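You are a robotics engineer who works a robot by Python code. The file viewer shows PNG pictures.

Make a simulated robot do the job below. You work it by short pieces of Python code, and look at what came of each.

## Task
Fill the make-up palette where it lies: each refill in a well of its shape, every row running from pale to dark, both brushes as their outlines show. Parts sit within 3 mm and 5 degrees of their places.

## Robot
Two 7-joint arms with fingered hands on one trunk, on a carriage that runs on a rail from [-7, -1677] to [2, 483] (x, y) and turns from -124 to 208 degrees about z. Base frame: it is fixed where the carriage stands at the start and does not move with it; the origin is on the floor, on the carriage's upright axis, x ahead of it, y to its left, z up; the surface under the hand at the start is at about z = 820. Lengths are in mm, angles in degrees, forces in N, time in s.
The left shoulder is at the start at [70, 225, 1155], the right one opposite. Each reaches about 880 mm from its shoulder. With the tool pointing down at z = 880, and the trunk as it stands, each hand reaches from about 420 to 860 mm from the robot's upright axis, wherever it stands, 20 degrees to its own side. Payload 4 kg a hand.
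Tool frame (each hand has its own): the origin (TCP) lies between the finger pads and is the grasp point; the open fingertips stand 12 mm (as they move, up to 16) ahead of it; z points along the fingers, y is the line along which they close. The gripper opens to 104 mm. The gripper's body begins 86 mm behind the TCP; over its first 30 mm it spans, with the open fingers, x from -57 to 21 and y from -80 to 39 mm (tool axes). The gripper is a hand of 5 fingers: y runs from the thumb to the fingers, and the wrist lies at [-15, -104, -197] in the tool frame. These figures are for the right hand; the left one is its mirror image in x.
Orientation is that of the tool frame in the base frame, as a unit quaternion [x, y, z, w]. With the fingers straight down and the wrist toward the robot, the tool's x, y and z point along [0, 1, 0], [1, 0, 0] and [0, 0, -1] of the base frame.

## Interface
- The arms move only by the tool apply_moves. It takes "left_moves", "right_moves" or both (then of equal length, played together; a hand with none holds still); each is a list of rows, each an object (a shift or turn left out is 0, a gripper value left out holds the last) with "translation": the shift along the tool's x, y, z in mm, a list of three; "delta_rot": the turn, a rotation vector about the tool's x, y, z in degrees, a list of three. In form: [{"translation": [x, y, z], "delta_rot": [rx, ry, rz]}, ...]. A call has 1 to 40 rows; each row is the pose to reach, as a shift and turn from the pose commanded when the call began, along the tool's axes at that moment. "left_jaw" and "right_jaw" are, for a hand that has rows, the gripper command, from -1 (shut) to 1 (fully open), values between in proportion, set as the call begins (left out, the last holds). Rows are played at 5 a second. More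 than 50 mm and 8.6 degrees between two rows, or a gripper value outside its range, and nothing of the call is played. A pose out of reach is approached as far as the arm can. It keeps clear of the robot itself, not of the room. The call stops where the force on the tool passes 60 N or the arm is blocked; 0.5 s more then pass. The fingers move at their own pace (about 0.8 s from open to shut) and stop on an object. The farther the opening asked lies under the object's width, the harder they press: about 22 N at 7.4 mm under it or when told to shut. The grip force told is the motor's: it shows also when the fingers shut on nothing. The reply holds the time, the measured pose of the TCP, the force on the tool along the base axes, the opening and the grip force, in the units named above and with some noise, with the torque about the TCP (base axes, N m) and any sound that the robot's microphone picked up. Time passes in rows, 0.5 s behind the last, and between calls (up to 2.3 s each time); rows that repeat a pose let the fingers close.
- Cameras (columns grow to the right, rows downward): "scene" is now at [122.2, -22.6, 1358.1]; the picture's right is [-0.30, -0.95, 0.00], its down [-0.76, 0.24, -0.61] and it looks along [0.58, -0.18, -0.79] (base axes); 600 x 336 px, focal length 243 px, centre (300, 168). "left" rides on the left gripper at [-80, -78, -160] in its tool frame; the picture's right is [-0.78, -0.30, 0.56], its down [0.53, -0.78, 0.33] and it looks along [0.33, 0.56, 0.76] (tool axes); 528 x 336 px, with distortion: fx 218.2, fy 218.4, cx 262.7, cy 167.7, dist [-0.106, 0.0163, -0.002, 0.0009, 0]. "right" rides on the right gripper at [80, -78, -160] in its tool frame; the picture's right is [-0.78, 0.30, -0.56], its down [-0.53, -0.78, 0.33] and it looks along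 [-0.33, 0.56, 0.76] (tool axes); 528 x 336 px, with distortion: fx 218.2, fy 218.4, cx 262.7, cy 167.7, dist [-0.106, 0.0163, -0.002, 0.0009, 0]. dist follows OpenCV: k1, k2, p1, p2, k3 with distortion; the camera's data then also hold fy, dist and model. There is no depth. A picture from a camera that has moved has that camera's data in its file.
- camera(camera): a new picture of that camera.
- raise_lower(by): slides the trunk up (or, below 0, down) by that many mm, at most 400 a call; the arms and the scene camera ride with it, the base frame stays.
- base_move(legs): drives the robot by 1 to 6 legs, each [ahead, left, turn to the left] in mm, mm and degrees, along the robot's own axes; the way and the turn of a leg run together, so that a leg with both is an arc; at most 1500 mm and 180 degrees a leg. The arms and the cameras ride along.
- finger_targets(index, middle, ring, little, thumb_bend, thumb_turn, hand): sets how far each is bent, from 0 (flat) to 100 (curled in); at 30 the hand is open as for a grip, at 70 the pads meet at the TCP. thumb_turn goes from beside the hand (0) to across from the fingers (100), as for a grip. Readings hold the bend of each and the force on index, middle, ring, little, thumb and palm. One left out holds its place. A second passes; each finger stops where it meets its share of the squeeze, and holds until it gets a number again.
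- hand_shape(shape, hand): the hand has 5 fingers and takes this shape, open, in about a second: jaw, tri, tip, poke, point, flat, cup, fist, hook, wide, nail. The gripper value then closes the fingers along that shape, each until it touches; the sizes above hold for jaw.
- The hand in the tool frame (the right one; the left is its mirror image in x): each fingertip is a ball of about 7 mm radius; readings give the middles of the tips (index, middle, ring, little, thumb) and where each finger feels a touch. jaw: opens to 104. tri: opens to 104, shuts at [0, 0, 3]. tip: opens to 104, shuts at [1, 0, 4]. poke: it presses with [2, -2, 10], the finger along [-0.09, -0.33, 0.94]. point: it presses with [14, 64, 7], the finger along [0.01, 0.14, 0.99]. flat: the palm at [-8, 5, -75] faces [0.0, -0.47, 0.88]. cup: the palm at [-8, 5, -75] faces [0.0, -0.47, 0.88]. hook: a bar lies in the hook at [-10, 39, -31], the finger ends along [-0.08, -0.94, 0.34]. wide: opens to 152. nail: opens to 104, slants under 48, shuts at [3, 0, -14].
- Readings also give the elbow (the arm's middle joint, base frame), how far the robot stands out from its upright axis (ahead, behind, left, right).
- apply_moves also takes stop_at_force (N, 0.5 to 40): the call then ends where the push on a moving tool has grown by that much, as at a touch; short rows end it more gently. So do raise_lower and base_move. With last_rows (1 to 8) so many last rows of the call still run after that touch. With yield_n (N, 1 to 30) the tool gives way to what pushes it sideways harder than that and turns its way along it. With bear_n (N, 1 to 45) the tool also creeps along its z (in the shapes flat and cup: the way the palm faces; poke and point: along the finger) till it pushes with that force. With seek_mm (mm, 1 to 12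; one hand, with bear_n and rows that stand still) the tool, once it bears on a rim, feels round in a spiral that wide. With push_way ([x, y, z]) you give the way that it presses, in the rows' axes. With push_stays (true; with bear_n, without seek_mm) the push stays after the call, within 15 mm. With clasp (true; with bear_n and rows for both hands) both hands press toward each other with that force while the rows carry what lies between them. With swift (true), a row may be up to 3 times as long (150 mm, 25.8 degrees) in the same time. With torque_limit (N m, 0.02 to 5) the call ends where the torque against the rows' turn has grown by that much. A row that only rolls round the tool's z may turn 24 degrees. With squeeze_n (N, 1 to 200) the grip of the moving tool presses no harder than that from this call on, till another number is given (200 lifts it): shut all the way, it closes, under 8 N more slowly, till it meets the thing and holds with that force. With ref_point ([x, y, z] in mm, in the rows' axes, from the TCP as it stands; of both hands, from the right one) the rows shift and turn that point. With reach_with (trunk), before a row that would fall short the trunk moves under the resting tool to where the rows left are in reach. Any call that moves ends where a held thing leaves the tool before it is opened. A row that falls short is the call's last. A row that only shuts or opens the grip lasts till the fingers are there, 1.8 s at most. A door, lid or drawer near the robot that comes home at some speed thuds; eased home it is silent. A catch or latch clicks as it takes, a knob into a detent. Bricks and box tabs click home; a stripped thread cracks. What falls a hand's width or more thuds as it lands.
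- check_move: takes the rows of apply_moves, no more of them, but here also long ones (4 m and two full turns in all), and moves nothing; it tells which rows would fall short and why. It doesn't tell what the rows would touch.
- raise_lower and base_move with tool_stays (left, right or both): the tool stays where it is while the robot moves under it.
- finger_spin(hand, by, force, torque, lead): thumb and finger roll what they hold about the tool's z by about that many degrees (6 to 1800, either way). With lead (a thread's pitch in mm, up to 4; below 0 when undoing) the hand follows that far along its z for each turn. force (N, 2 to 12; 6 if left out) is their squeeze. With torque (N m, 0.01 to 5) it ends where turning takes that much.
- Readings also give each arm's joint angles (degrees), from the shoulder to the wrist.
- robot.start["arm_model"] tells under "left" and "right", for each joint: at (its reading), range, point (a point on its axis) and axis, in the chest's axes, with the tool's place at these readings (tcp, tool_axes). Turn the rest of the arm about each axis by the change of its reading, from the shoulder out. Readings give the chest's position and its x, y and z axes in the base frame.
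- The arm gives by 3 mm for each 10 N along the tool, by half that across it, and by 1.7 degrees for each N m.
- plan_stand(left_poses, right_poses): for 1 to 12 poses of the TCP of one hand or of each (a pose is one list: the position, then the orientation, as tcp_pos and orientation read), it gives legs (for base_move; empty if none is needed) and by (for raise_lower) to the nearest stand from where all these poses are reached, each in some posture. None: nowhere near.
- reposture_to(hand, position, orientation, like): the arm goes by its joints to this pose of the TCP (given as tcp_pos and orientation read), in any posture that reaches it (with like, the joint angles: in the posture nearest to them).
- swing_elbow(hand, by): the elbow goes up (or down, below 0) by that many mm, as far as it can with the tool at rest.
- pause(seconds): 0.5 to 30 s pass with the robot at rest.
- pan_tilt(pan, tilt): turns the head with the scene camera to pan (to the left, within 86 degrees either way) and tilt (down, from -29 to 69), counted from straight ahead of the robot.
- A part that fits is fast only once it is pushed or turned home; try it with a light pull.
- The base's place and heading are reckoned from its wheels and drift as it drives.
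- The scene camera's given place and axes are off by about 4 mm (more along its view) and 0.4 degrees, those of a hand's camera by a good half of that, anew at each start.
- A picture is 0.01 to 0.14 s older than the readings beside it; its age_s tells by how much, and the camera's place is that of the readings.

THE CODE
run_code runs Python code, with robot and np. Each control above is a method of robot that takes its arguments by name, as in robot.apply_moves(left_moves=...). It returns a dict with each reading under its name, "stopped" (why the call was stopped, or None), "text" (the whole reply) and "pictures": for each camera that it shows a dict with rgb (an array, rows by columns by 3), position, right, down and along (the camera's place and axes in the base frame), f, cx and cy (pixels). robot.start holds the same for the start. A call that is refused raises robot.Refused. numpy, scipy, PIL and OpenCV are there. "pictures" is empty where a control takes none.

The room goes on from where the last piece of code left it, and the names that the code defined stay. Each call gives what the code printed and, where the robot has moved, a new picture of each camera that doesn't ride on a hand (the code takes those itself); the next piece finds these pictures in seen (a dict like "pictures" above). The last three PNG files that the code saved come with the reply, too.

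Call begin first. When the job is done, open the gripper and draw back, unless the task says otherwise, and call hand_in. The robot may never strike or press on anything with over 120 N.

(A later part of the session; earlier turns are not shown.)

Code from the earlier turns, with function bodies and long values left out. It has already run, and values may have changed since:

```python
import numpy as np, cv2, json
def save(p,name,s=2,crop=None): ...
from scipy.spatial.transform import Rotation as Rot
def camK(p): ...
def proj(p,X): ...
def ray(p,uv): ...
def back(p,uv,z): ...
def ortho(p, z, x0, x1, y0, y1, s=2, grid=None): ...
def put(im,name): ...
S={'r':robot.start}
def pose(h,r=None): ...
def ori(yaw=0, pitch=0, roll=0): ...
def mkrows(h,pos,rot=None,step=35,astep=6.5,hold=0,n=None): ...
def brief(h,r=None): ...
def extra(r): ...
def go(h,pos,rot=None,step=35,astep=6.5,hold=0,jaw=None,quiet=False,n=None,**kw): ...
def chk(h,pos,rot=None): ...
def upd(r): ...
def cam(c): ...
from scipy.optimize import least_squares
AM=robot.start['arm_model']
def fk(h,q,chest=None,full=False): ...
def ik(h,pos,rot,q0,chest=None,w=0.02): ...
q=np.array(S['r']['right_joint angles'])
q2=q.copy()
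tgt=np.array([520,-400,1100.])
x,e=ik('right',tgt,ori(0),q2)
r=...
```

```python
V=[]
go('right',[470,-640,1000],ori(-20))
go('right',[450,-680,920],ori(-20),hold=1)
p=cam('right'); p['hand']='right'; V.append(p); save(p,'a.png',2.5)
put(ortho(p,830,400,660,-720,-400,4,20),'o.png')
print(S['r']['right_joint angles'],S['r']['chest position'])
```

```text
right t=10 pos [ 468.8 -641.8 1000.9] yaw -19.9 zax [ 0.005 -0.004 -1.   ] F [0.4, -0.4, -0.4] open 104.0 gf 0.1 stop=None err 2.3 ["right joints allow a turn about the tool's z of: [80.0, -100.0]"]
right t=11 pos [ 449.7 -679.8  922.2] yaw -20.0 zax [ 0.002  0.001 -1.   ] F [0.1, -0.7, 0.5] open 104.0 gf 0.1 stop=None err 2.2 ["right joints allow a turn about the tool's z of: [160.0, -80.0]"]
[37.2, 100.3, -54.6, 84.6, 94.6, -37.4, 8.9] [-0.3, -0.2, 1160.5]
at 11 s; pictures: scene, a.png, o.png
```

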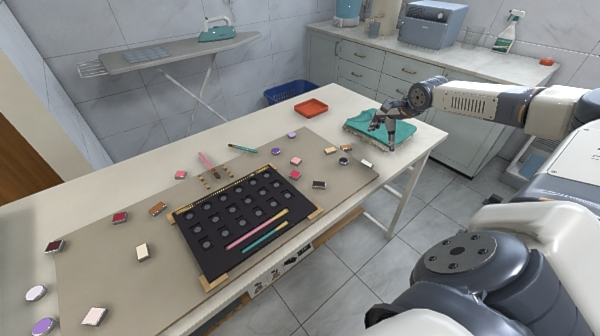

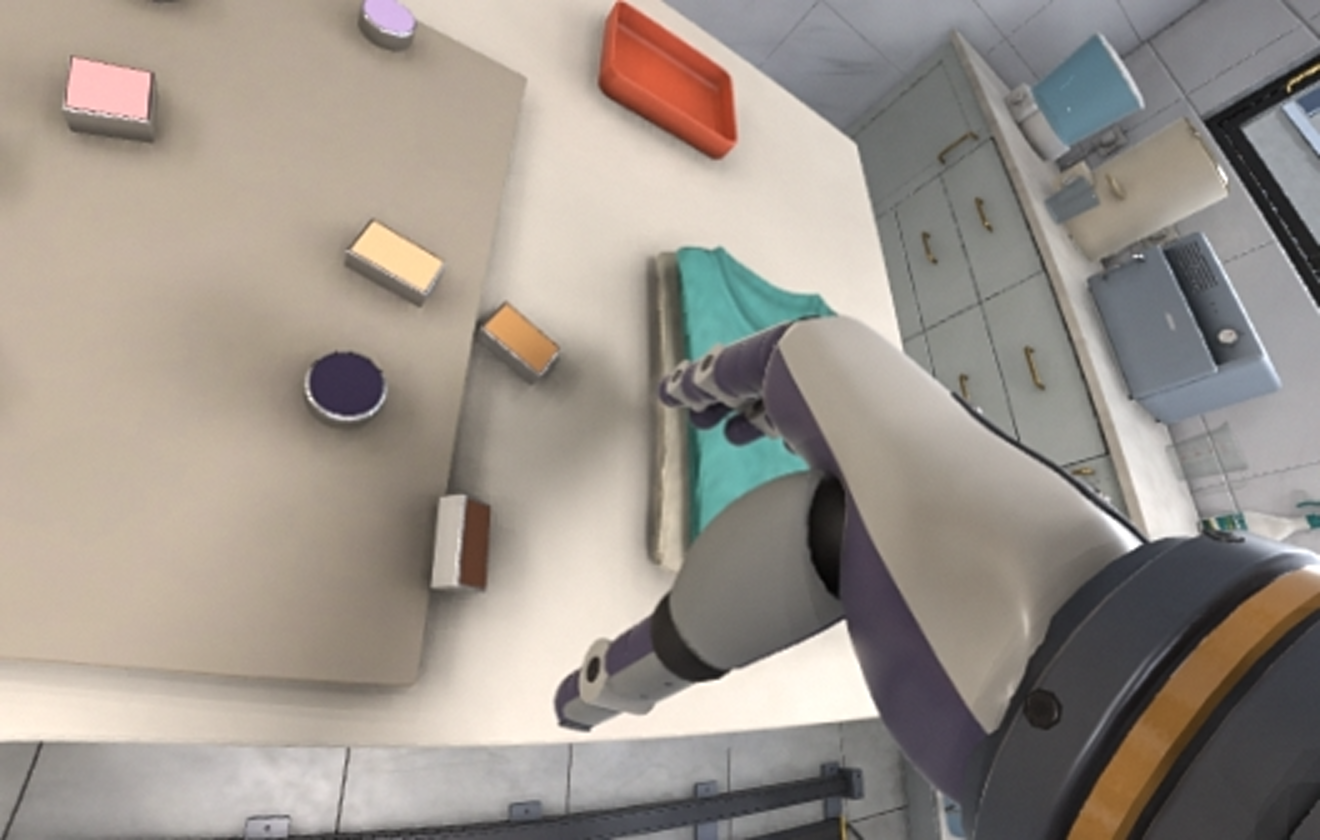

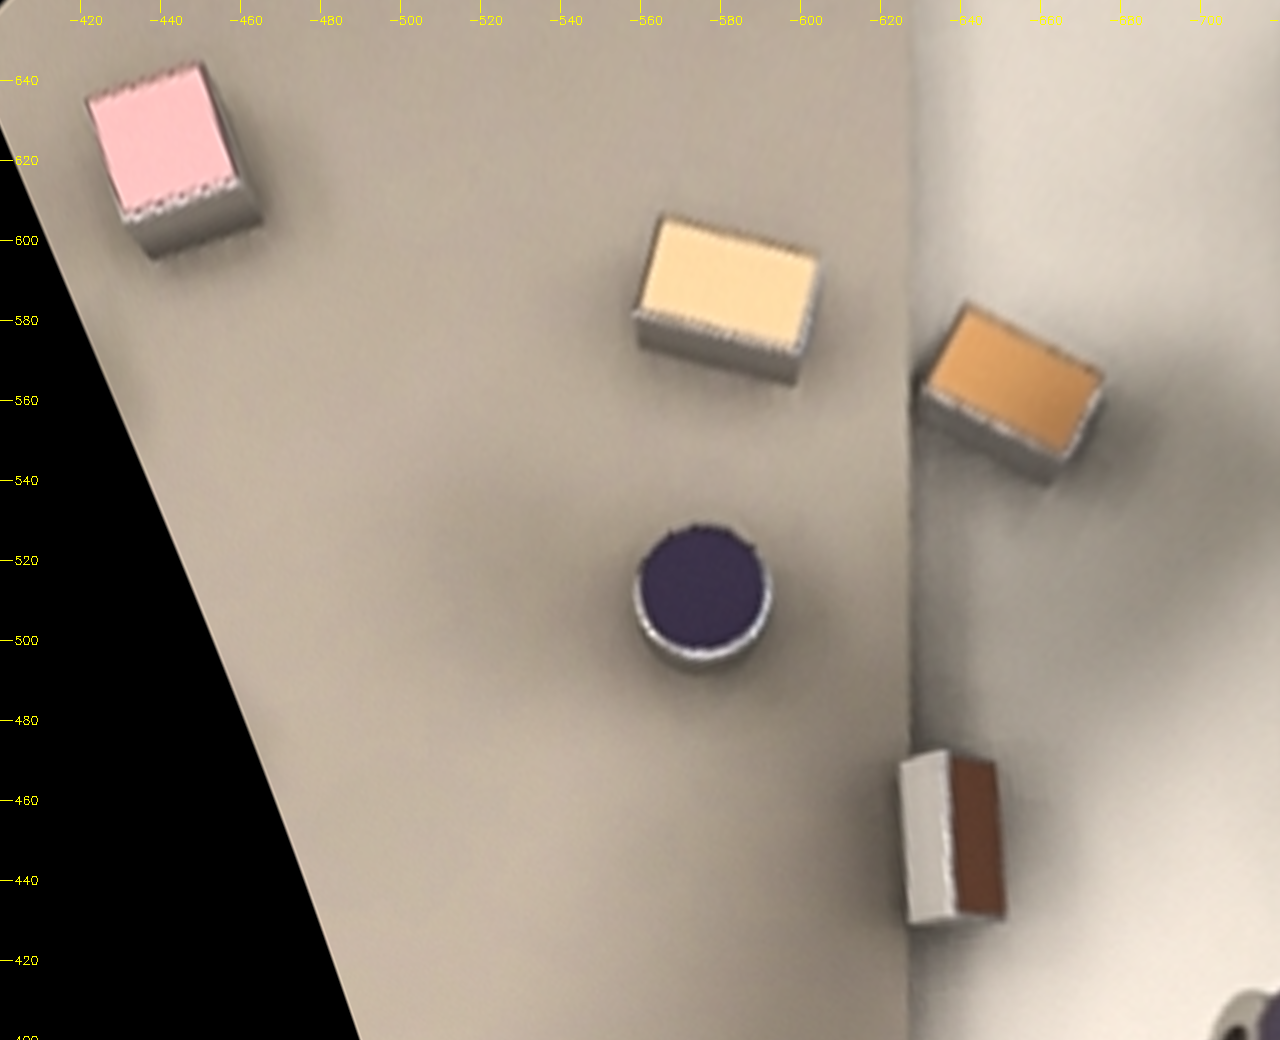

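```python
def view(h,pos,rot,tag=None):
    go(h,pos,rot,hold=2,quiet=True)
    p=cam(h); p['hand']=h; p['tag']=tag; V.append(p); return p
def sheet(ims,name,cols=3,s=1):
    ims=[cv2.resize(np.ascontiguousarray(i['rgb'] if isinstance(i,dict) else i),None,fx=s,fy=s,interpolation=cv2.INTER_CUBIC) for i in ims]
    H=max(i.shape[0] for i in ims);W=max(i.shape[1] for i in ims)
    out=np.zeros((H*((len(ims)+cols-1)//cols),W*cols,3),np.uint8)
    for k,i in enumerate(ims): out[k//cols*H:k//cols*H+i.shape[0],k%cols*W:k%cols*W+i.shape[1]]=i
    put(out,name)
a=[]
a.append(view('right',[420,-650,900],ori(-60)))
a.append(view('right',[440,-640,900],ori(30)))
a.append(view('right',[560,-560,930],ori(0)))
b=[]
for pos,yaw in [([560,-330,960],0),([560,-280,930],30),([560,-260,930],55),([520,-300,920],-30),([480,-260,930],-60),([560,-200,910],0),([600,-160,950],20),([520,-180,930],-40),([600,-260,1000],0)]:
    b.append(view('right',pos,ori(yaw),'cal'))
sheet(a,'a.png',2,1.5); sheet(b,'b.png',3,1)
```

```text
right t=16 pos [ 442.6 -639.2  897.3] yaw 30.1 zax [-0.001  0.003 -1.   ] F [0.8, 0.3, -0.3] open 104.0 gf 0.1 stop=None err 3.8 ["right joints allow a turn about the tool's z of: [40.0, -70.0]"]
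right t=22 pos [ 561.2 -277.4  931.5] yaw 30.1 zax [ 0.001  0.002 -1.   ] F [-0.5, -0.9, 0.4] open 104.0 gf 0.0 stop=None err 3.2 ["right joints allow a turn about the tool's z of: [160.0, -170.0]"]
right t=28 pos [ 481.7 -257.5  930.4] yaw -59.7 zax [ 0.003  0.005 -1.   ] F [0.4, 0.1, 0.8] open 104.0 gf 0.1 stop=None err 3.0 ["right joints allow a turn about the tool's z of: [40.0, -290.0]"]
right t=36 pos [ 599.8 -260.  1004.2] yaw -0.1 zax [ 0.004  0.001 -1.   ] F [0.5, -0.6, -0.8] open 104.0 gf 0.1 stop=None err 4.2 ["right joints allow a turn about the tool's z of: [150.0, -180.0]"]
at 36 s; pictures: scene, a.png, b.png
```

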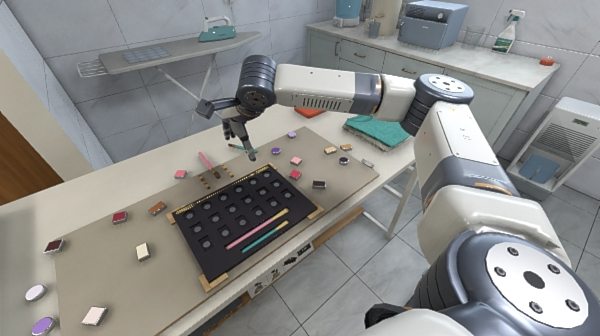

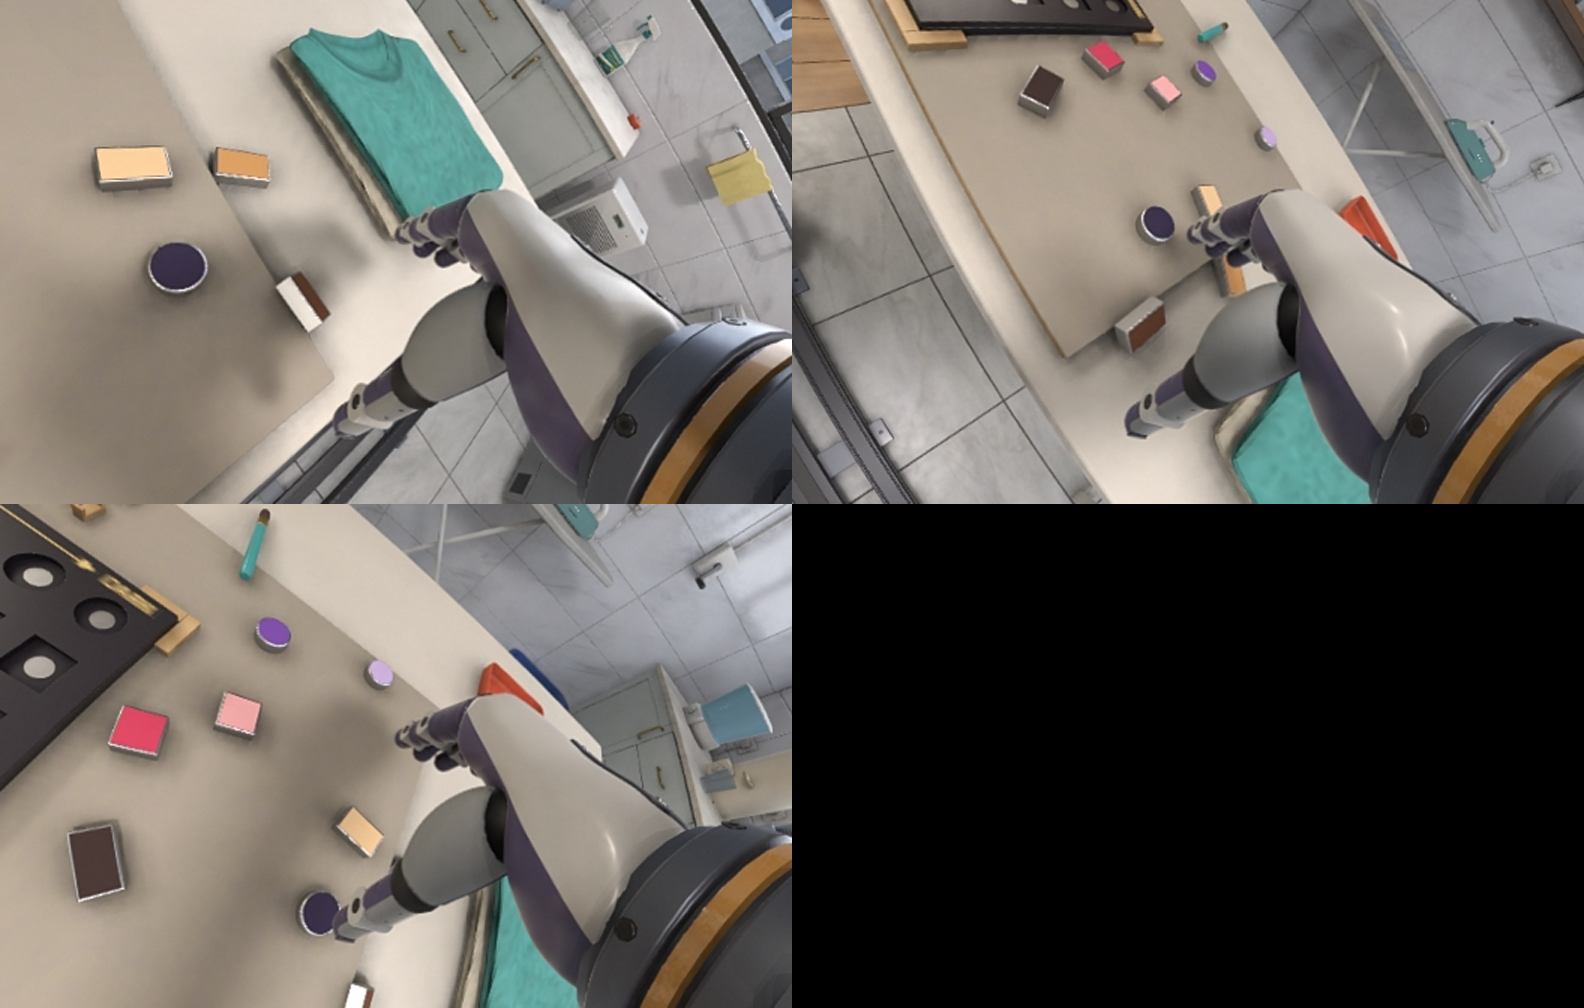

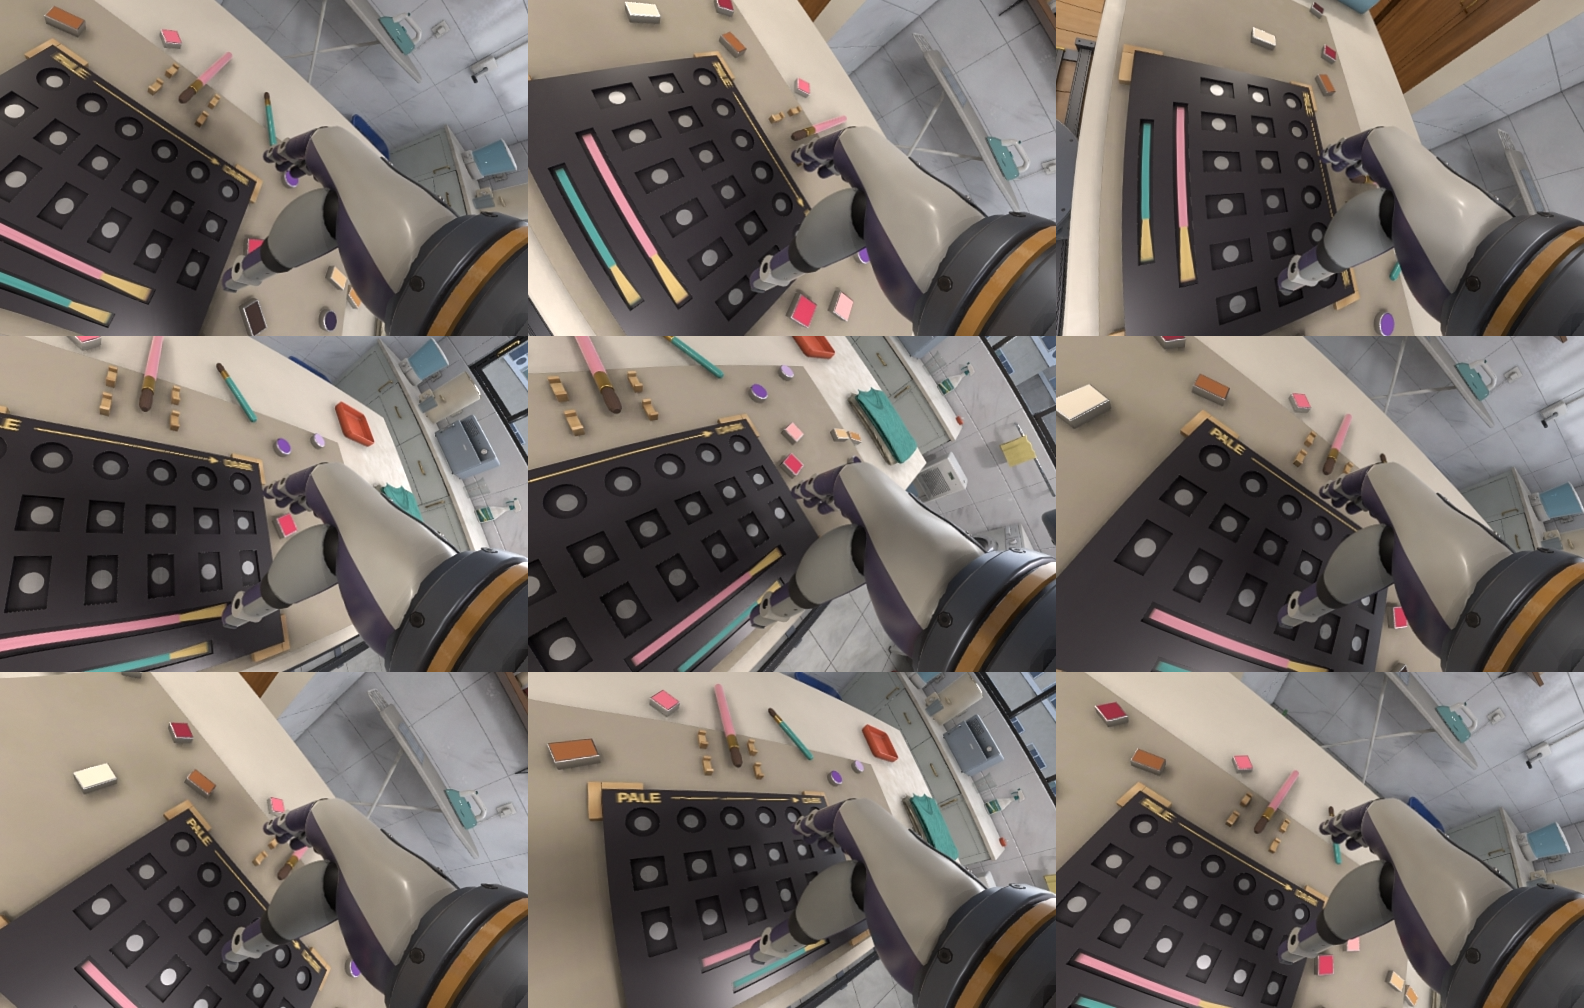

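```python
G0=np.array([[x,y,830.] for x in (621,564,506) for y in -78-52*np.arange(6)])
def detect_mag(p,G,rad=16):
    out={}
    for k,g in enumerate(G):
        uv=proj(p,g)
        if not(8<uv[0]<520 and 8<uv[1]<328): continue
        s=5; im=ortho(p,g[2],g[0]-rad,g[0]+rad,g[1]-rad,g[1]+rad,s).astype(np.float32).mean(2)
        im=cv2.GaussianBlur(im,(0,0),1.5)
        hi=np.percentile(im,88); lo=np.percentile(im,25)
        if hi-lo<15: continue
        m=(im>(hi+lo)/2).astype(np.uint8)
        n,lab,st,ce=cv2.connectedComponentsWithStats(m)
        if n<2: continue
        j=1+np.argmax(st[1:,4]); x,y,w,h,A=st[j]
        if x==0 or y==0 or x+w>=m.shape[1] or y+h>=m.shape[0]: continue
        c=max(cv2.findContours((lab==j).astype(np.uint8),cv2.RETR_EXTERNAL,cv2.CHAIN_APPROX_NONE)[0],key=len)[:,0].astype(float)
        cc=ce[j]; rr=np.linalg.norm(c-cc,axis=1)/s
        if rr.std()>0.4 or not 7<rr.mean()<10: continue
        X=np.array([g[0]+rad-(cc[1]+.5)/s,g[1]+rad-(cc[0]+.5)/s,g[2]])
        out[k]=(proj(p,X),X,rr.mean(),rr.std())
    return out
cal=[p for p in V if p.get('tag')=='cal']
for p in cal:
    p['mag']=detect_mag(p,G0)
    d=np.array([v[1]-G0[k] for k,v in p['mag'].items()]); print(len(d),d.mean(0).round(1),d.std(0).round(1),np.mean([v[2] for v in p['mag'].values()]).round(2))
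def corr(p,e):
    # e: 3 shift (camera axes, mm), 3 rotvec (camera axes, deg)
    K,d,R,c=camK(p); q=dict(p)
    R2=Rot.from_rotvec(e[3:6],degrees=True).as_matrix()@R
    q['position']=c+R.T@np.array(e[:3]); q['right'],q['down'],q['along']=R2
    return q
def grid(g):
    x0,y0,z0,th,dy,dx1,dx2=g[:7]
    L=np.array([[a,-(j-2.5)*dy] for a in (dx1,0,-dx2) for j in range(6)])
    c,s=np.cos(np.radians(th)),np.sin(np.radians(th))
    return np.c_[L@np.array([[c,s],[-s,c]])+[x0,y0],np.full(18,z0)]
def res(x,views):
    G=grid(x[6:]); o=[]
    for p in views:
        ks=list(p['mag']); 
        if ks: o.append((proj(corr(p,x[:6]),G[ks])-np.array([p['mag'][k][0] for k in ks])).ravel())
    return np.concatenate(o)
s=least_squares(res,np.r_[np.zeros(6),564,-208,830,0,52,57,58],args=(cal,),loss='soft_l1',f_scale=0.5)
print(s.x.round(2),np.sqrt(np.mean(s.fun**2)))
xR=s.x.copy()
for p in cal:
    r_=res(s.x,[p]).reshape(-1,2); 
    s2=least_squares(lambda e:res(np.r_[e,s.x[6:]],[p]),s.x[:6])
    print(r_.mean(0).round(2),r_.std(0).round(2),(s2.x-s.x[:6]).round(2),np.sqrt(np.mean(s2.fun**2)).round(2))
```

```text
17 [-1.9  2.1  0. ] [0.6 1.1 0. ] 8.54
16 [0.8 2.1 0. ] [1.  1.9 0. ] 8.59
16 [1.4 2.  0. ] [0.9 1.8 0. ] 8.59
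15 [-0.2 -0.4  0. ] [1.1 2.  0. ] 8.65
16 [ 0.5 -2.3  0. ] [0.8 1.7 0. ] 8.59
9 [ 0.2 -3.4  0. ] [1.4 1.4 0. ] 8.7
9 [-2.3 -4.3  0. ] [0.7 0.8 0. ] 8.59
7 [ 0.3 -5.7  0. ] [1.  0.7 0. ] 8.54
17 [-4.5 -2.6  0. ] [0.4 0.7 0. ] 8.52
[-4.1600e+00  5.3900e+00  1.2970e+01 -2.0000e-01  2.5000e-01 -5.5000e-01
  5.6121e+02 -2.0959e+02  8.3233e+02 -4.5000e-01  4.9960e+01  5.3980e+01
  5.5960e+01] 0.38503961804411746
[ 0.06 -0.13] [0.17 0.13] [-0.81 -2.09 -1.08  0.28 -0.25  0.23] 0.07
[-0.02  0.55] [0.14 0.17] [-1.07 -1.03 -0.47  0.25 -0.23  0.25] 0.07
[-0.3  -0.21] [0.18 0.12] [-1.97 -1.75 -0.62  0.24 -0.34  0.19] 0.07
[-0.09 -0.2 ] [0.15 0.22] [-1.83 -1.59 -0.24  0.21 -0.34  0.28] 0.06
[0.15 0.14] [0.19 0.1 ] [-1.37 -0.28 -1.1   0.05 -0.4   0.1 ] 0.07
[ 0.28 -0.24] [0.12 0.32] [-1.01 -2.19  0.7   0.41 -0.21  0.28] 0.09
[1.07 0.52] [0.06 0.04] [-0.65 -1.28 -0.29  0.33 -0.38  0.24] 0.06
[-0.27  0.55] [0.23 0.12] [-2.53 -1.09 -1.61  0.24 -0.58  0.28] 0.11
[-0.17 -0.44] [0.22 0.18] [-1.51 -2.77 -0.92  0.28 -0.26  0.22] 0.07
at 36 s; pictures: none, as the robot has not moved
```

```python
def view(h,pos,rot,tag=None):
    go(h,pos,rot,hold=2,quiet=True)
    upd(robot.pause(seconds=0.5))
    p=cam(h); p['hand']=h; p['tag']=tag; V.append(p); return p
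b=[]
for pos,o in [([560,-280,980],(0,-25,0)),([520,-260,950],(0,-35,15)),([560,-300,960],(0,0,25)),([580,-300,950],(20,-20,25)),([540,-300,950],(0,0,-15)),([500,-280,950],(-30,15,10)),([560,-240,940],(40,-15,0)),([540,-230,930],(-45,-25,20)),([560,-230,920],(0,0,0))]:
    b.append(view('right',pos,ori(*o),'cal')); print(S['r']['chest position'],S['r']['chest axes'][0],S['r']['robot x, y, heading'],pose('right')[0]-pos)
sheet(b,'b.png',3,1)
G1=grid(xR[6:])
for p in b:
    q=corr(p,xR[:6]); p['mag']=detect_mag(q,G1)
cal=[p for p in V if p.get('tag')=='cal' and len(p['mag'])>4]
s=least_squares(res,xR,args=(cal,),loss='soft_l1',f_scale=0.5)
np.set_printoptions(suppress=True,linewidth=160)
print(s.x.round(2),np.sqrt(np.mean(s.fun**2)))
xR=s.x.copy()
for p in cal:
    r_=res(s.x,[p]).reshape(-1,2); 
    s2=least_squares(lambda e:res(np.r_[e,s.x[6:]],[p]),s.x[:6])
    print(len(r_),r_.mean(0).round(2),r_.std(0).round(2),(s2.x-s.x[:6]).round(2),np.sqrt(np.mean(s2.fun**2)).round(2))
```

```text
right t=38 pos [ 560.7 -278.7  977.2] yaw -0.2 zax [ 0.418 -0.002 -0.908] F [-0.1, -0.1, 0.0] open 104.0 gf 0.0 stop=None err 3.2 ["right joints allow a turn about the tool's z of: [100.0, -40.0]"]
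[0.2, 0.1, 1159.4] [1.0, 0.0, -0.0002] [-3.1, 1.8, 0.4] [ 0.7  1.2 -2.5]
[0.1, -0.0, 1159.4] [1.0, 0.0, -0.0001] [-3.1, 1.8, 0.4] [-1.4 -1.7 -1.3]
[-0.1, -0.0, 1159.4] [1.0, 0.0, 0.0001] [-3.1, 1.8, 0.4] [ 0.5 -0.6  1.1]
[0.0, -0.0, 1159.4] [1.0, 0.0, 0.0] [-3.1, 1.8, 0.4] [1.7 1.8 1.2]
[-0.4, -0.3, 1160.9] [1.0, 0.0, 0.0001] [-3.1, 1.8, 0.4] [-1.1  0.3 -1.4]
[-0.3, -0.2, 1160.9] [1.0, 0.0, 0.0] [-3.1, 1.8, 0.4] [-0.5 -1.1 -1.1]
[-0.0, 1.5, 1154.5] [1.0, 0.0, 0.0] [-3.1, 1.8, 0.4] [0.8 0.2 2.3]
[-0.0, -0.3, 1150.2] [1.0, 0.0, 0.0] [-3.1, 1.8, 0.4] [-0.2 -1.2  0.4]
[-0.8, -0.0, 1151.4] [1.0, 0.0, 0.0] [-3.1, 1.8, 0.4] [-0.7  0.7 -0.5]
[   0.45    2.11    4.79   -0.31    0.06   -0.41  561.26 -209.48  842.44   -0.31   49.92   53.99   55.95] 0.39881437983886425
17 [ 0.12 -0.25] [0.14 0.1 ] [ 0.04 -2.09 -0.47  0.29 -0.06  0.18] 0.07
16 [0.13 0.6 ] [0.1 0.2] [-0.2  -1.02  0.14  0.28 -0.05  0.22] 0.08
16 [-0.14 -0.05] [0.09 0.19] [-1.01 -1.75  0.04  0.29 -0.16  0.17] 0.08
15 [-0.   -0.21] [0.18 0.2 ] [-0.81 -1.44  0.39  0.21 -0.11  0.21] 0.06
16 [0.16 0.22] [0.12 0.07] [-0.23 -0.12 -0.43  0.06 -0.12  0.04] 0.07
9 [ 0.53 -0.03] [0.21 0.33] [-0.01 -1.79  1.22  0.39 -0.    0.21] 0.09
9 [0.97 0.72] [0.06 0.03] [ 0.12 -0.83  0.01  0.3  -0.18  0.18] 0.06
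7 [-0.09  0.74] [0.17 0.13] [-1.17 -0.78 -0.98  0.26 -0.3   0.21] 0.1
17 [-0.38 -0.45] [0.22 0.16] [-0.63 -2.62 -0.38  0.29 -0.05  0.16] 0.06
15 [ 0.42 -0.38] [0.08 0.23] [-0.57 -2.74  0.13  0.35 -0.14  0.32] 0.05
15 [ 0.42 -0.25] [0.19 0.05] [ 1.13 -2.51 -0.15  0.36  0.06  0.07] 0.07
16 [-0.49  0.37] [0.43 0.17] [-0.65 -2.93 -1.89  0.48 -0.15  0.19] 0.09
17 [-0.65  0.1 ] [0.23 0.15] [-0.79 -1.3  -0.75  0.27 -0.08  0.13] 0.05
17 [-0.1  -0.02] [0.08 0.09] [-0.14 -1.39  0.24  0.23  0.02  0.12] 0.05
15 [ 0.07 -0.15] [0.23 0.15] [-0.75 -2.22 -0.3   0.31 -0.14  0.28] 0.08
14 [-0.29  0.05] [0.25 0.19] [-0.53 -1.68 -0.49  0.34 -0.08  0.13] 0.07
at 59 s; pictures: scene, b.png
```

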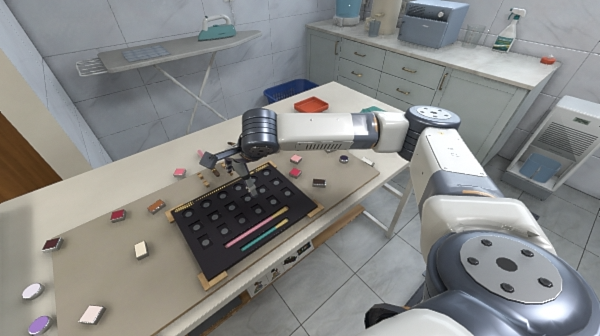

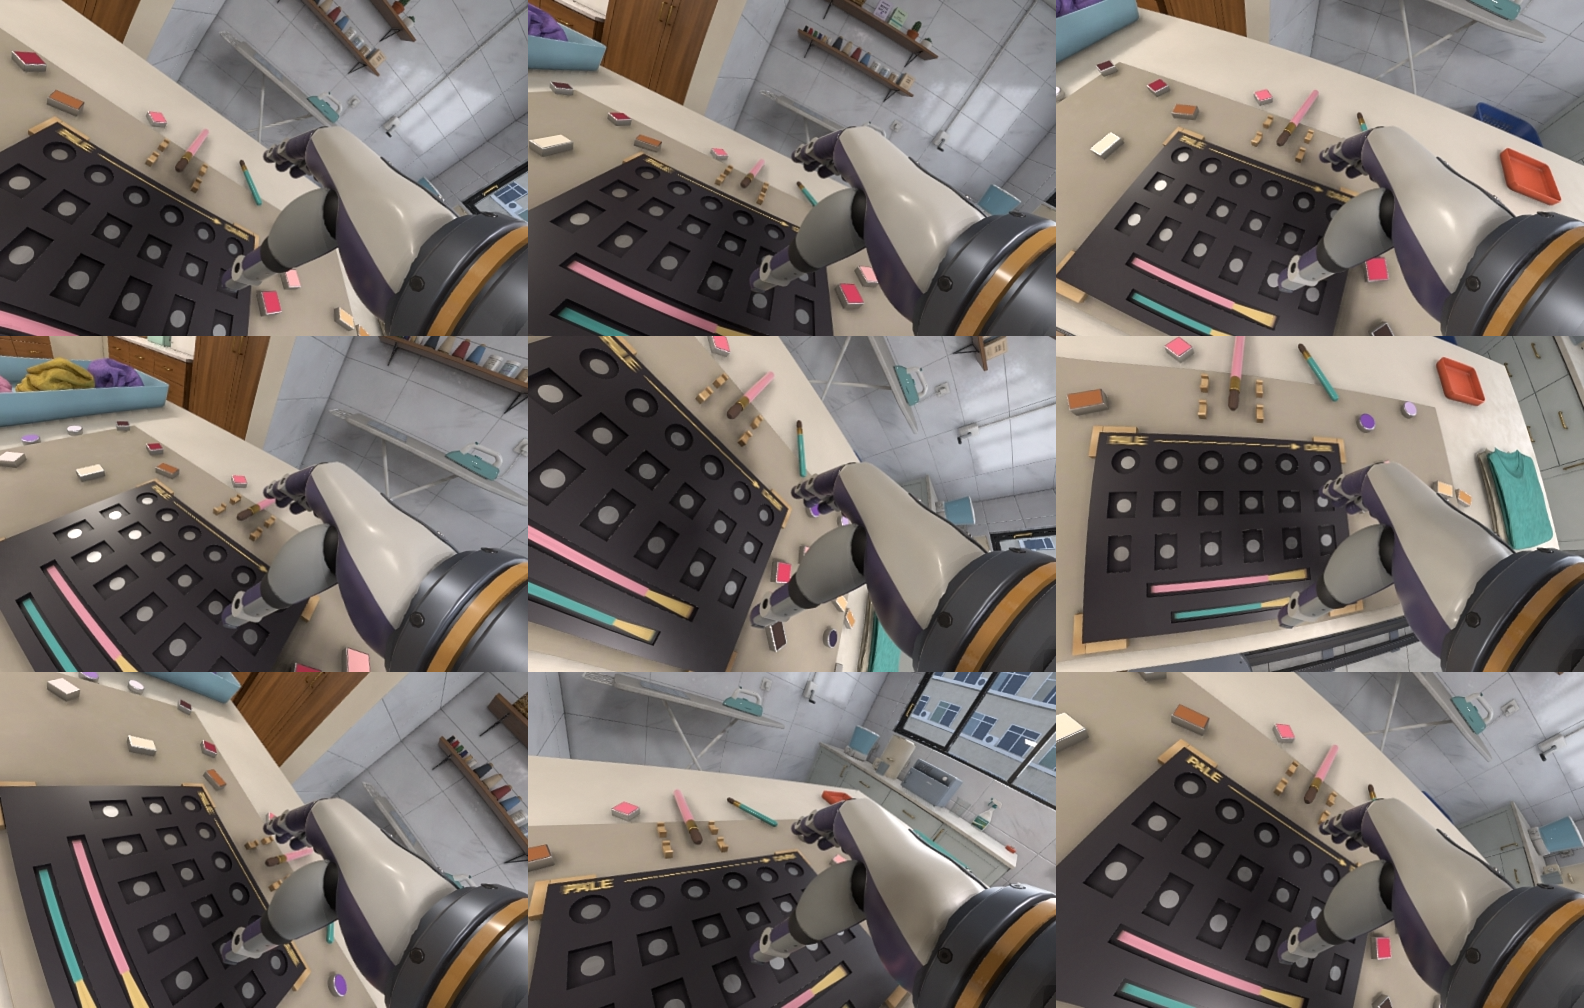

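```python
def grid(g):
    x0,y0,z0,th,tx,ty=g[:6]
    L=np.array([[a,-(j-2.5)*50,0] for a in (54,0,-56) for j in range(6)],float)
    return Rot.from_euler('xyz',[tx,ty,th],degrees=True).apply(L)+[x0,y0,z0]
s=least_squares(res,np.r_[xR[:10],0,0],args=(cal,),loss='soft_l1',f_scale=0.5)
print(s.x.round(2),np.sqrt(np.mean(s.fun**2)))
xR=s.x.copy(); E={'right':xR[:6].copy()}; GR=grid(xR[6:])
def pnp(p,G,e0):
    ks=list(p['mag']); uv=np.array([p['mag'][k][0] for k in ks])
    s=least_squares(lambda e:np.r_[(proj(corr(p,e),G[ks])-uv).ravel(),(e-e0)[:3]*0.03,(e-e0)[3:]*0.15],e0,loss='soft_l1',f_scale=0.3)
    return corr(p,s.x),s.x-e0,np.sqrt(np.mean(s.fun[:-6]**2))
Q=[]
for p in cal:
    q,de,rm=pnp(p,GR,E['right']); Q.append(q); print(de.round(2),rm.round(2))
# plane sweep for the palette's top (printed lettering and well rims)
def stack(Qs,z,box,s=4):
    ims=np.array([ortho(q,z,*box,s) for q in Qs]); return ims
Qs=[Q[i] for i in (0,1,5,8,9,10,11,13,14,15)]
for z in np.arange(843,853,1.):
    ims=stack(Qs,z,(635,660,-120,-50)).astype(np.float32).mean(3)
    ims=[(i-cv2.GaussianBlur(i,(0,0),12)) for i in ims]; ims=np.array([i/i.std() for i in ims]); print(z,ims.mean(0).std().round(3),end='; ')
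put(np.median(stack(Qs,848,(400,680,-390,-30),4),0).astype(np.uint8),'o.png')
```

```text
[   0.61    2.47    4.54   -0.39    0.08   -0.44  561.28 -209.48  842.3    -0.27    0.14   -0.24] 0.39448472766041376
[ 0.33 -1.25 -0.28  0.16 -0.01  0.11] 0.07
[-0.53 -0.25  0.07  0.14 -0.12  0.18] 0.07
[-1.75 -1.11 -0.14  0.17 -0.3   0.18] 0.07
[-0.41 -1.05  0.7   0.15 -0.    0.14] 0.06
[ 0.34 -0.08 -0.02  0.08  0.02 -0.01] 0.07
[ 0.05 -1.37  1.08  0.28  0.01  0.14] 0.09
[ 0.1  -0.51 -0.33  0.21 -0.21  0.13] 0.06
[-0.65 -0.39 -0.97  0.2  -0.18  0.13] 0.11
[-0.37 -1.85 -0.64  0.16 -0.04  0.08] 0.07
[-0.25 -2.16 -0.03  0.27 -0.13  0.2 ] 0.05
[ 1.64 -1.54 -0.23  0.19  0.14  0.05] 0.06
[-0.56 -1.92 -2.18  0.28 -0.15  0.18] 0.08
[-0.79 -0.64 -0.62  0.17 -0.07  0.03] 0.06
[ 0.6  -0.86  0.56  0.14  0.16  0.11] 0.05
[-1.19 -1.62 -0.67  0.18 -0.25  0.26] 0.07
[-0.45 -1.17 -0.59  0.23 -0.06  0.06] 0.07
843.0 0.8; 844.0 0.845; 845.0 0.887; 846.0 0.922; 847.0 0.943; 848.0 0.947; 849.0 0.934; 850.0 0.904; 851.0 0.854; 852.0 0.791;
at 59 s; pictures: o.png
```

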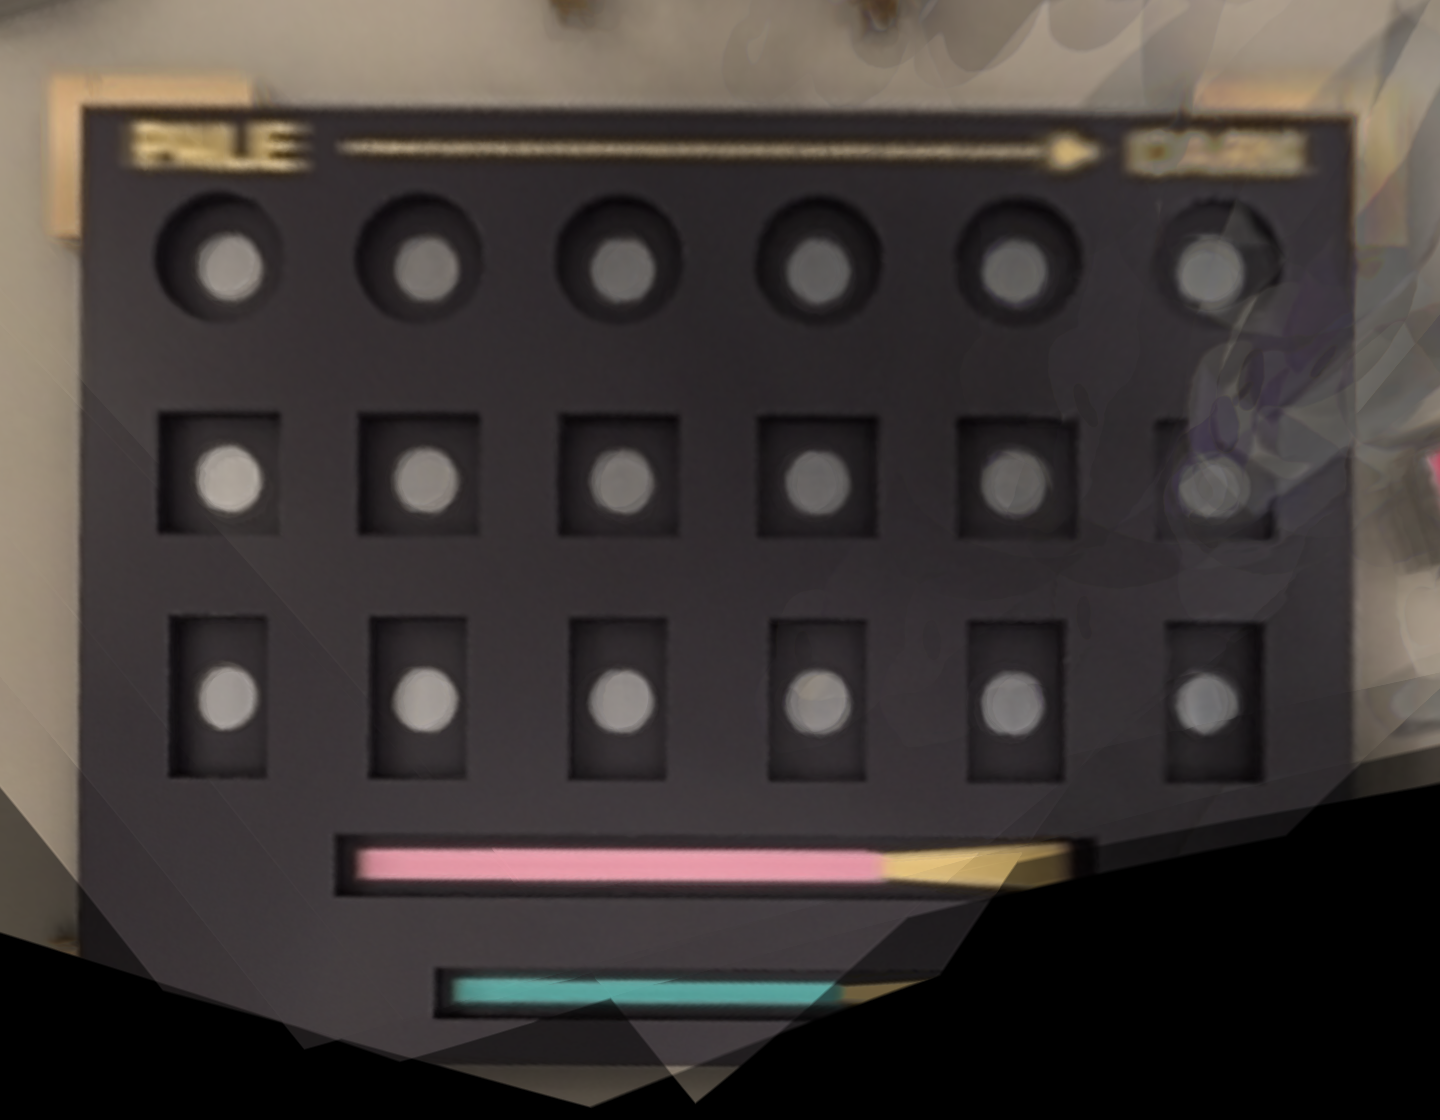

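```python
def still(h,n=3,jaw=None,**kw):
    a={h+'_moves':[{'translation':[0,0,0]}]*n}
    if jaw is not None: a[h+'_jaw']=jaw
    return upd(robot.apply_moves(**a,**kw))
go('right',[560,-450,960],ori(0))
ims=[]
for sh in ['tri','tip','nail']:
    r=upd(robot.hand_shape(shape=sh,hand='right'))
    for j in [0,-0.2,-0.45,-0.7]:
        r=still('right',3,j); print(sh,j,r['right_opening'],r['right_fingertips'],r['right_bend'])
        if j==-0.45:
            ims.append(cam('right')['rgb'][80:300,150:420]); ims.append(cam('scene')['rgb'][70:180,250:385].repeat(2,0).repeat(2,1))
sheet([ims[i] for i in (0,2,4,1,3,5)],'a.png',3,2)
```

```text
right t=61 pos [ 560.2 -450.3  960.5] yaw -0.0 zax [-0.003 -0.003 -1.   ] F [-0.7, 0.0, 0.3] open 104.0 gf 0.1 stop=None err 0.6 ["right joints allow a turn about the tool's z of: [170.0, -160.0]"]
tri 0 50.9 [[8.7, 32.8, 3.6], [-9.1, 32.8, 4.4], [-25.0, -6.9, -56.4], [-37.9, -7.7, -62.8], [-0.1, -33.9, 3.3]] [50.0, 51.0, 95.0, 96.0, 52.0, 100.0]
tri -0.2 41.2 [[9.6, 28.1, 3.6], [-9.0, 27.9, 3.6], [-24.7, -6.7, -55.6], [-35.5, -7.6, -60.7], [0.2, -27.9, 3.3]] [54.0, 54.0, 95.0, 96.0, 53.0, 100.0]
tri -0.45 28.7 [[8.2, 21.0, 4.0], [-8.9, 21.1, 4.2], [-24.7, -6.7, -55.6], [-37.3, -8.3, -62.4], [0.3, -22.0, 2.6]] [59.0, 59.0, 95.0, 96.0, 59.0, 100.0]
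tri -0.7 13.6 [[7.8, 15.2, 3.7], [-8.9, 14.8, 3.9], [-24.7, -6.7, -55.6], [-37.3, -8.3, -62.4], [-0.3, -14.9, 3.6]] [64.0, 64.0, 95.0, 96.0, 65.0, 100.0]
tip 0 50.8 [[-0.2, 33.6, 3.5], [-9.2, -3.9, -46.2], [-24.7, -6.7, -55.6], [-36.2, -8.0, -61.9], [0.3, -32.6, 3.6]] [50.0, 93.0, 95.0, 96.0, 51.0, 100.0]
tip -0.2 39.6 [[-0.2, 28.0, 3.8], [-9.2, -3.9, -46.2], [-24.7, -6.7, -55.6], [-37.2, -7.2, -62.0], [0.4, -27.8, 2.4]] [53.0, 93.0, 95.0, 96.0, 54.0, 100.0]
tip -0.45 26.1 [[-0.1, 21.1, 5.4], [-9.2, -3.9, -46.2], [-24.7, -6.7, -55.6], [-37.2, -7.2, -62.0], [-0.7, -23.2, 3.2]] [58.0, 93.0, 95.0, 96.0, 59.0, 100.0]
tip -0.7 12.6 [[1.5, 15.0, 4.9], [-9.2, -3.9, -46.2], [-24.7, -6.7, -55.6], [-37.2, -7.2, -62.0], [0.0, -15.9, 2.9]] [63.0, 93.0, 95.0, 96.0, 65.0, 100.0]
nail 0 52.1 [[0.2, 32.8, -10.8], [-9.2, -3.9, -46.2], [-24.7, -6.7, -55.6], [-36.1, -7.6, -61.5], [-0.3, -32.5, -12.6]] [56.0, 93.0, 95.0, 96.0, 38.0, 100.0]
nail -0.2 43.2 [[1.0, 28.2, -14.1], [-9.2, -3.9, -46.2], [-24.7, -6.7, -55.6], [-36.1, -7.6, -61.5], [0.9, -28.8, -14.6]] [64.0, 93.0, 95.0, 96.0, 41.0, 100.0]
nail -0.45 29.2 [[2.1, 20.6, -14.0], [-9.2, -3.9, -46.2], [-24.7, -6.7, -55.6], [-37.6, -8.0, -61.7], [1.8, -23.6, -15.1]] [71.0, 93.0, 95.0, 96.0, 50.0, 100.0]
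nail -0.7 15.3 [[2.7, 15.1, -13.2], [-9.2, -3.9, -46.2], [-24.7, -6.7, -55.6], [-37.0, -8.4, -60.8], [2.2, -15.7, -15.0]] [73.0, 93.0, 95.0, 96.0, 50.0, 100.0]
at 80 s; pictures: scene, a.png
```

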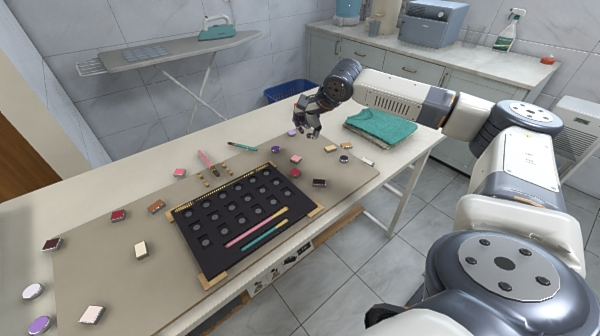

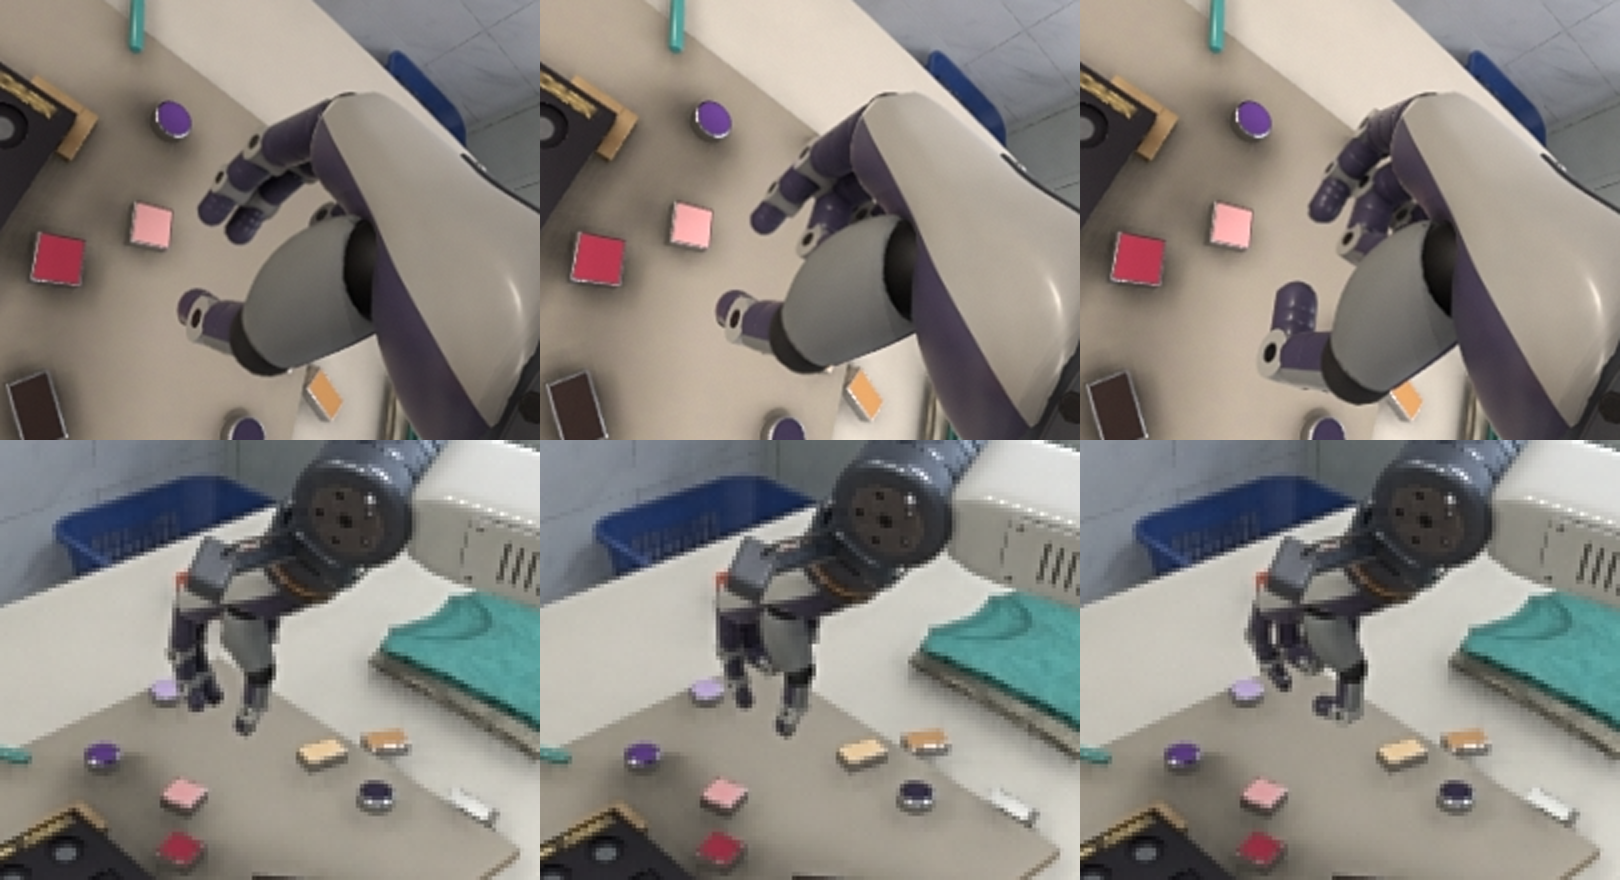

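```python
upd(robot.hand_shape(shape='tri',hand='right')); still('right',3,-0.1)
a=[]
for pos,o in [([700,-480,920],(0,0,0)),([690,-540,920],(-35,0,0)),([720,-380,920],(10,0,0)),([740,-260,920],(0,0,0)),([700,-300,920],(-40,0,0)),([560,-470,920],(-30,0,0)),([520,-480,920],(20,0,0)),([580,-620,920],(-20,0,0)),([500,-650,930],(10,0,0))]:
    a.append(view('right',pos,ori(*o),'surv'))
sheet(a,'a.png',3,1)
go('right',[520,-560,1000],ori(-10))
upd(robot.hand_shape(shape='tri',hand='left')); still('left',3,-0.1)
upd(robot.pan_tilt(pan=-15,tilt=50))
go('left',[560,60,1000],ori(0))
b=[]
for pos,o in [([560,-90,960],(0,0,0)),([560,-130,930],(-30,0,0)),([560,-150,930],(-55,0,0)),([540,-80,930],(30,0,0)),([560,-120,970],(-10,-25,0)),([560,-110,960],(-10,0,-25)),([580,-110,950],(-30,-20,-25)),([540,-110,950],(-20,0,15)),([500,-110,950],(10,15,-10))]:
    b.append(view('left',pos,ori(*o),'calL'))
sheet(b,'b.png',3,1)
```

```text
right t=87 pos [ 687.1 -538.2  920.6] yaw -34.9 zax [-0.002  0.004 -1.   ] F [0.0, 0.2, -0.5] open 46.4 gf 0.1 stop=None err 3.5 ["right joints allow a turn about the tool's z of: [60.0, -60.0]"]
right t=106 pos [ 519.2 -560.6  999.7] yaw -9.8 zax [-0.003  0.003 -1.   ] F [0.3, -1.3, -0.3] open 46.4 gf 0.0 stop=None err 1.0 ["right joints allow a turn about the tool's z of: [160.0, -100.0]"]
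left t=111 pos [559.1  59.6 999. ] yaw 0.0 zax [ 0.  0. -1.] F [0.9, 0.8, 0.0] open 45.0 gf 0.0 stop=None err 1.4 ["left joints allow a turn about the tool's z of: [210.0, -120.0]"]
at 133 s; pictures: scene, a.png, b.png
```

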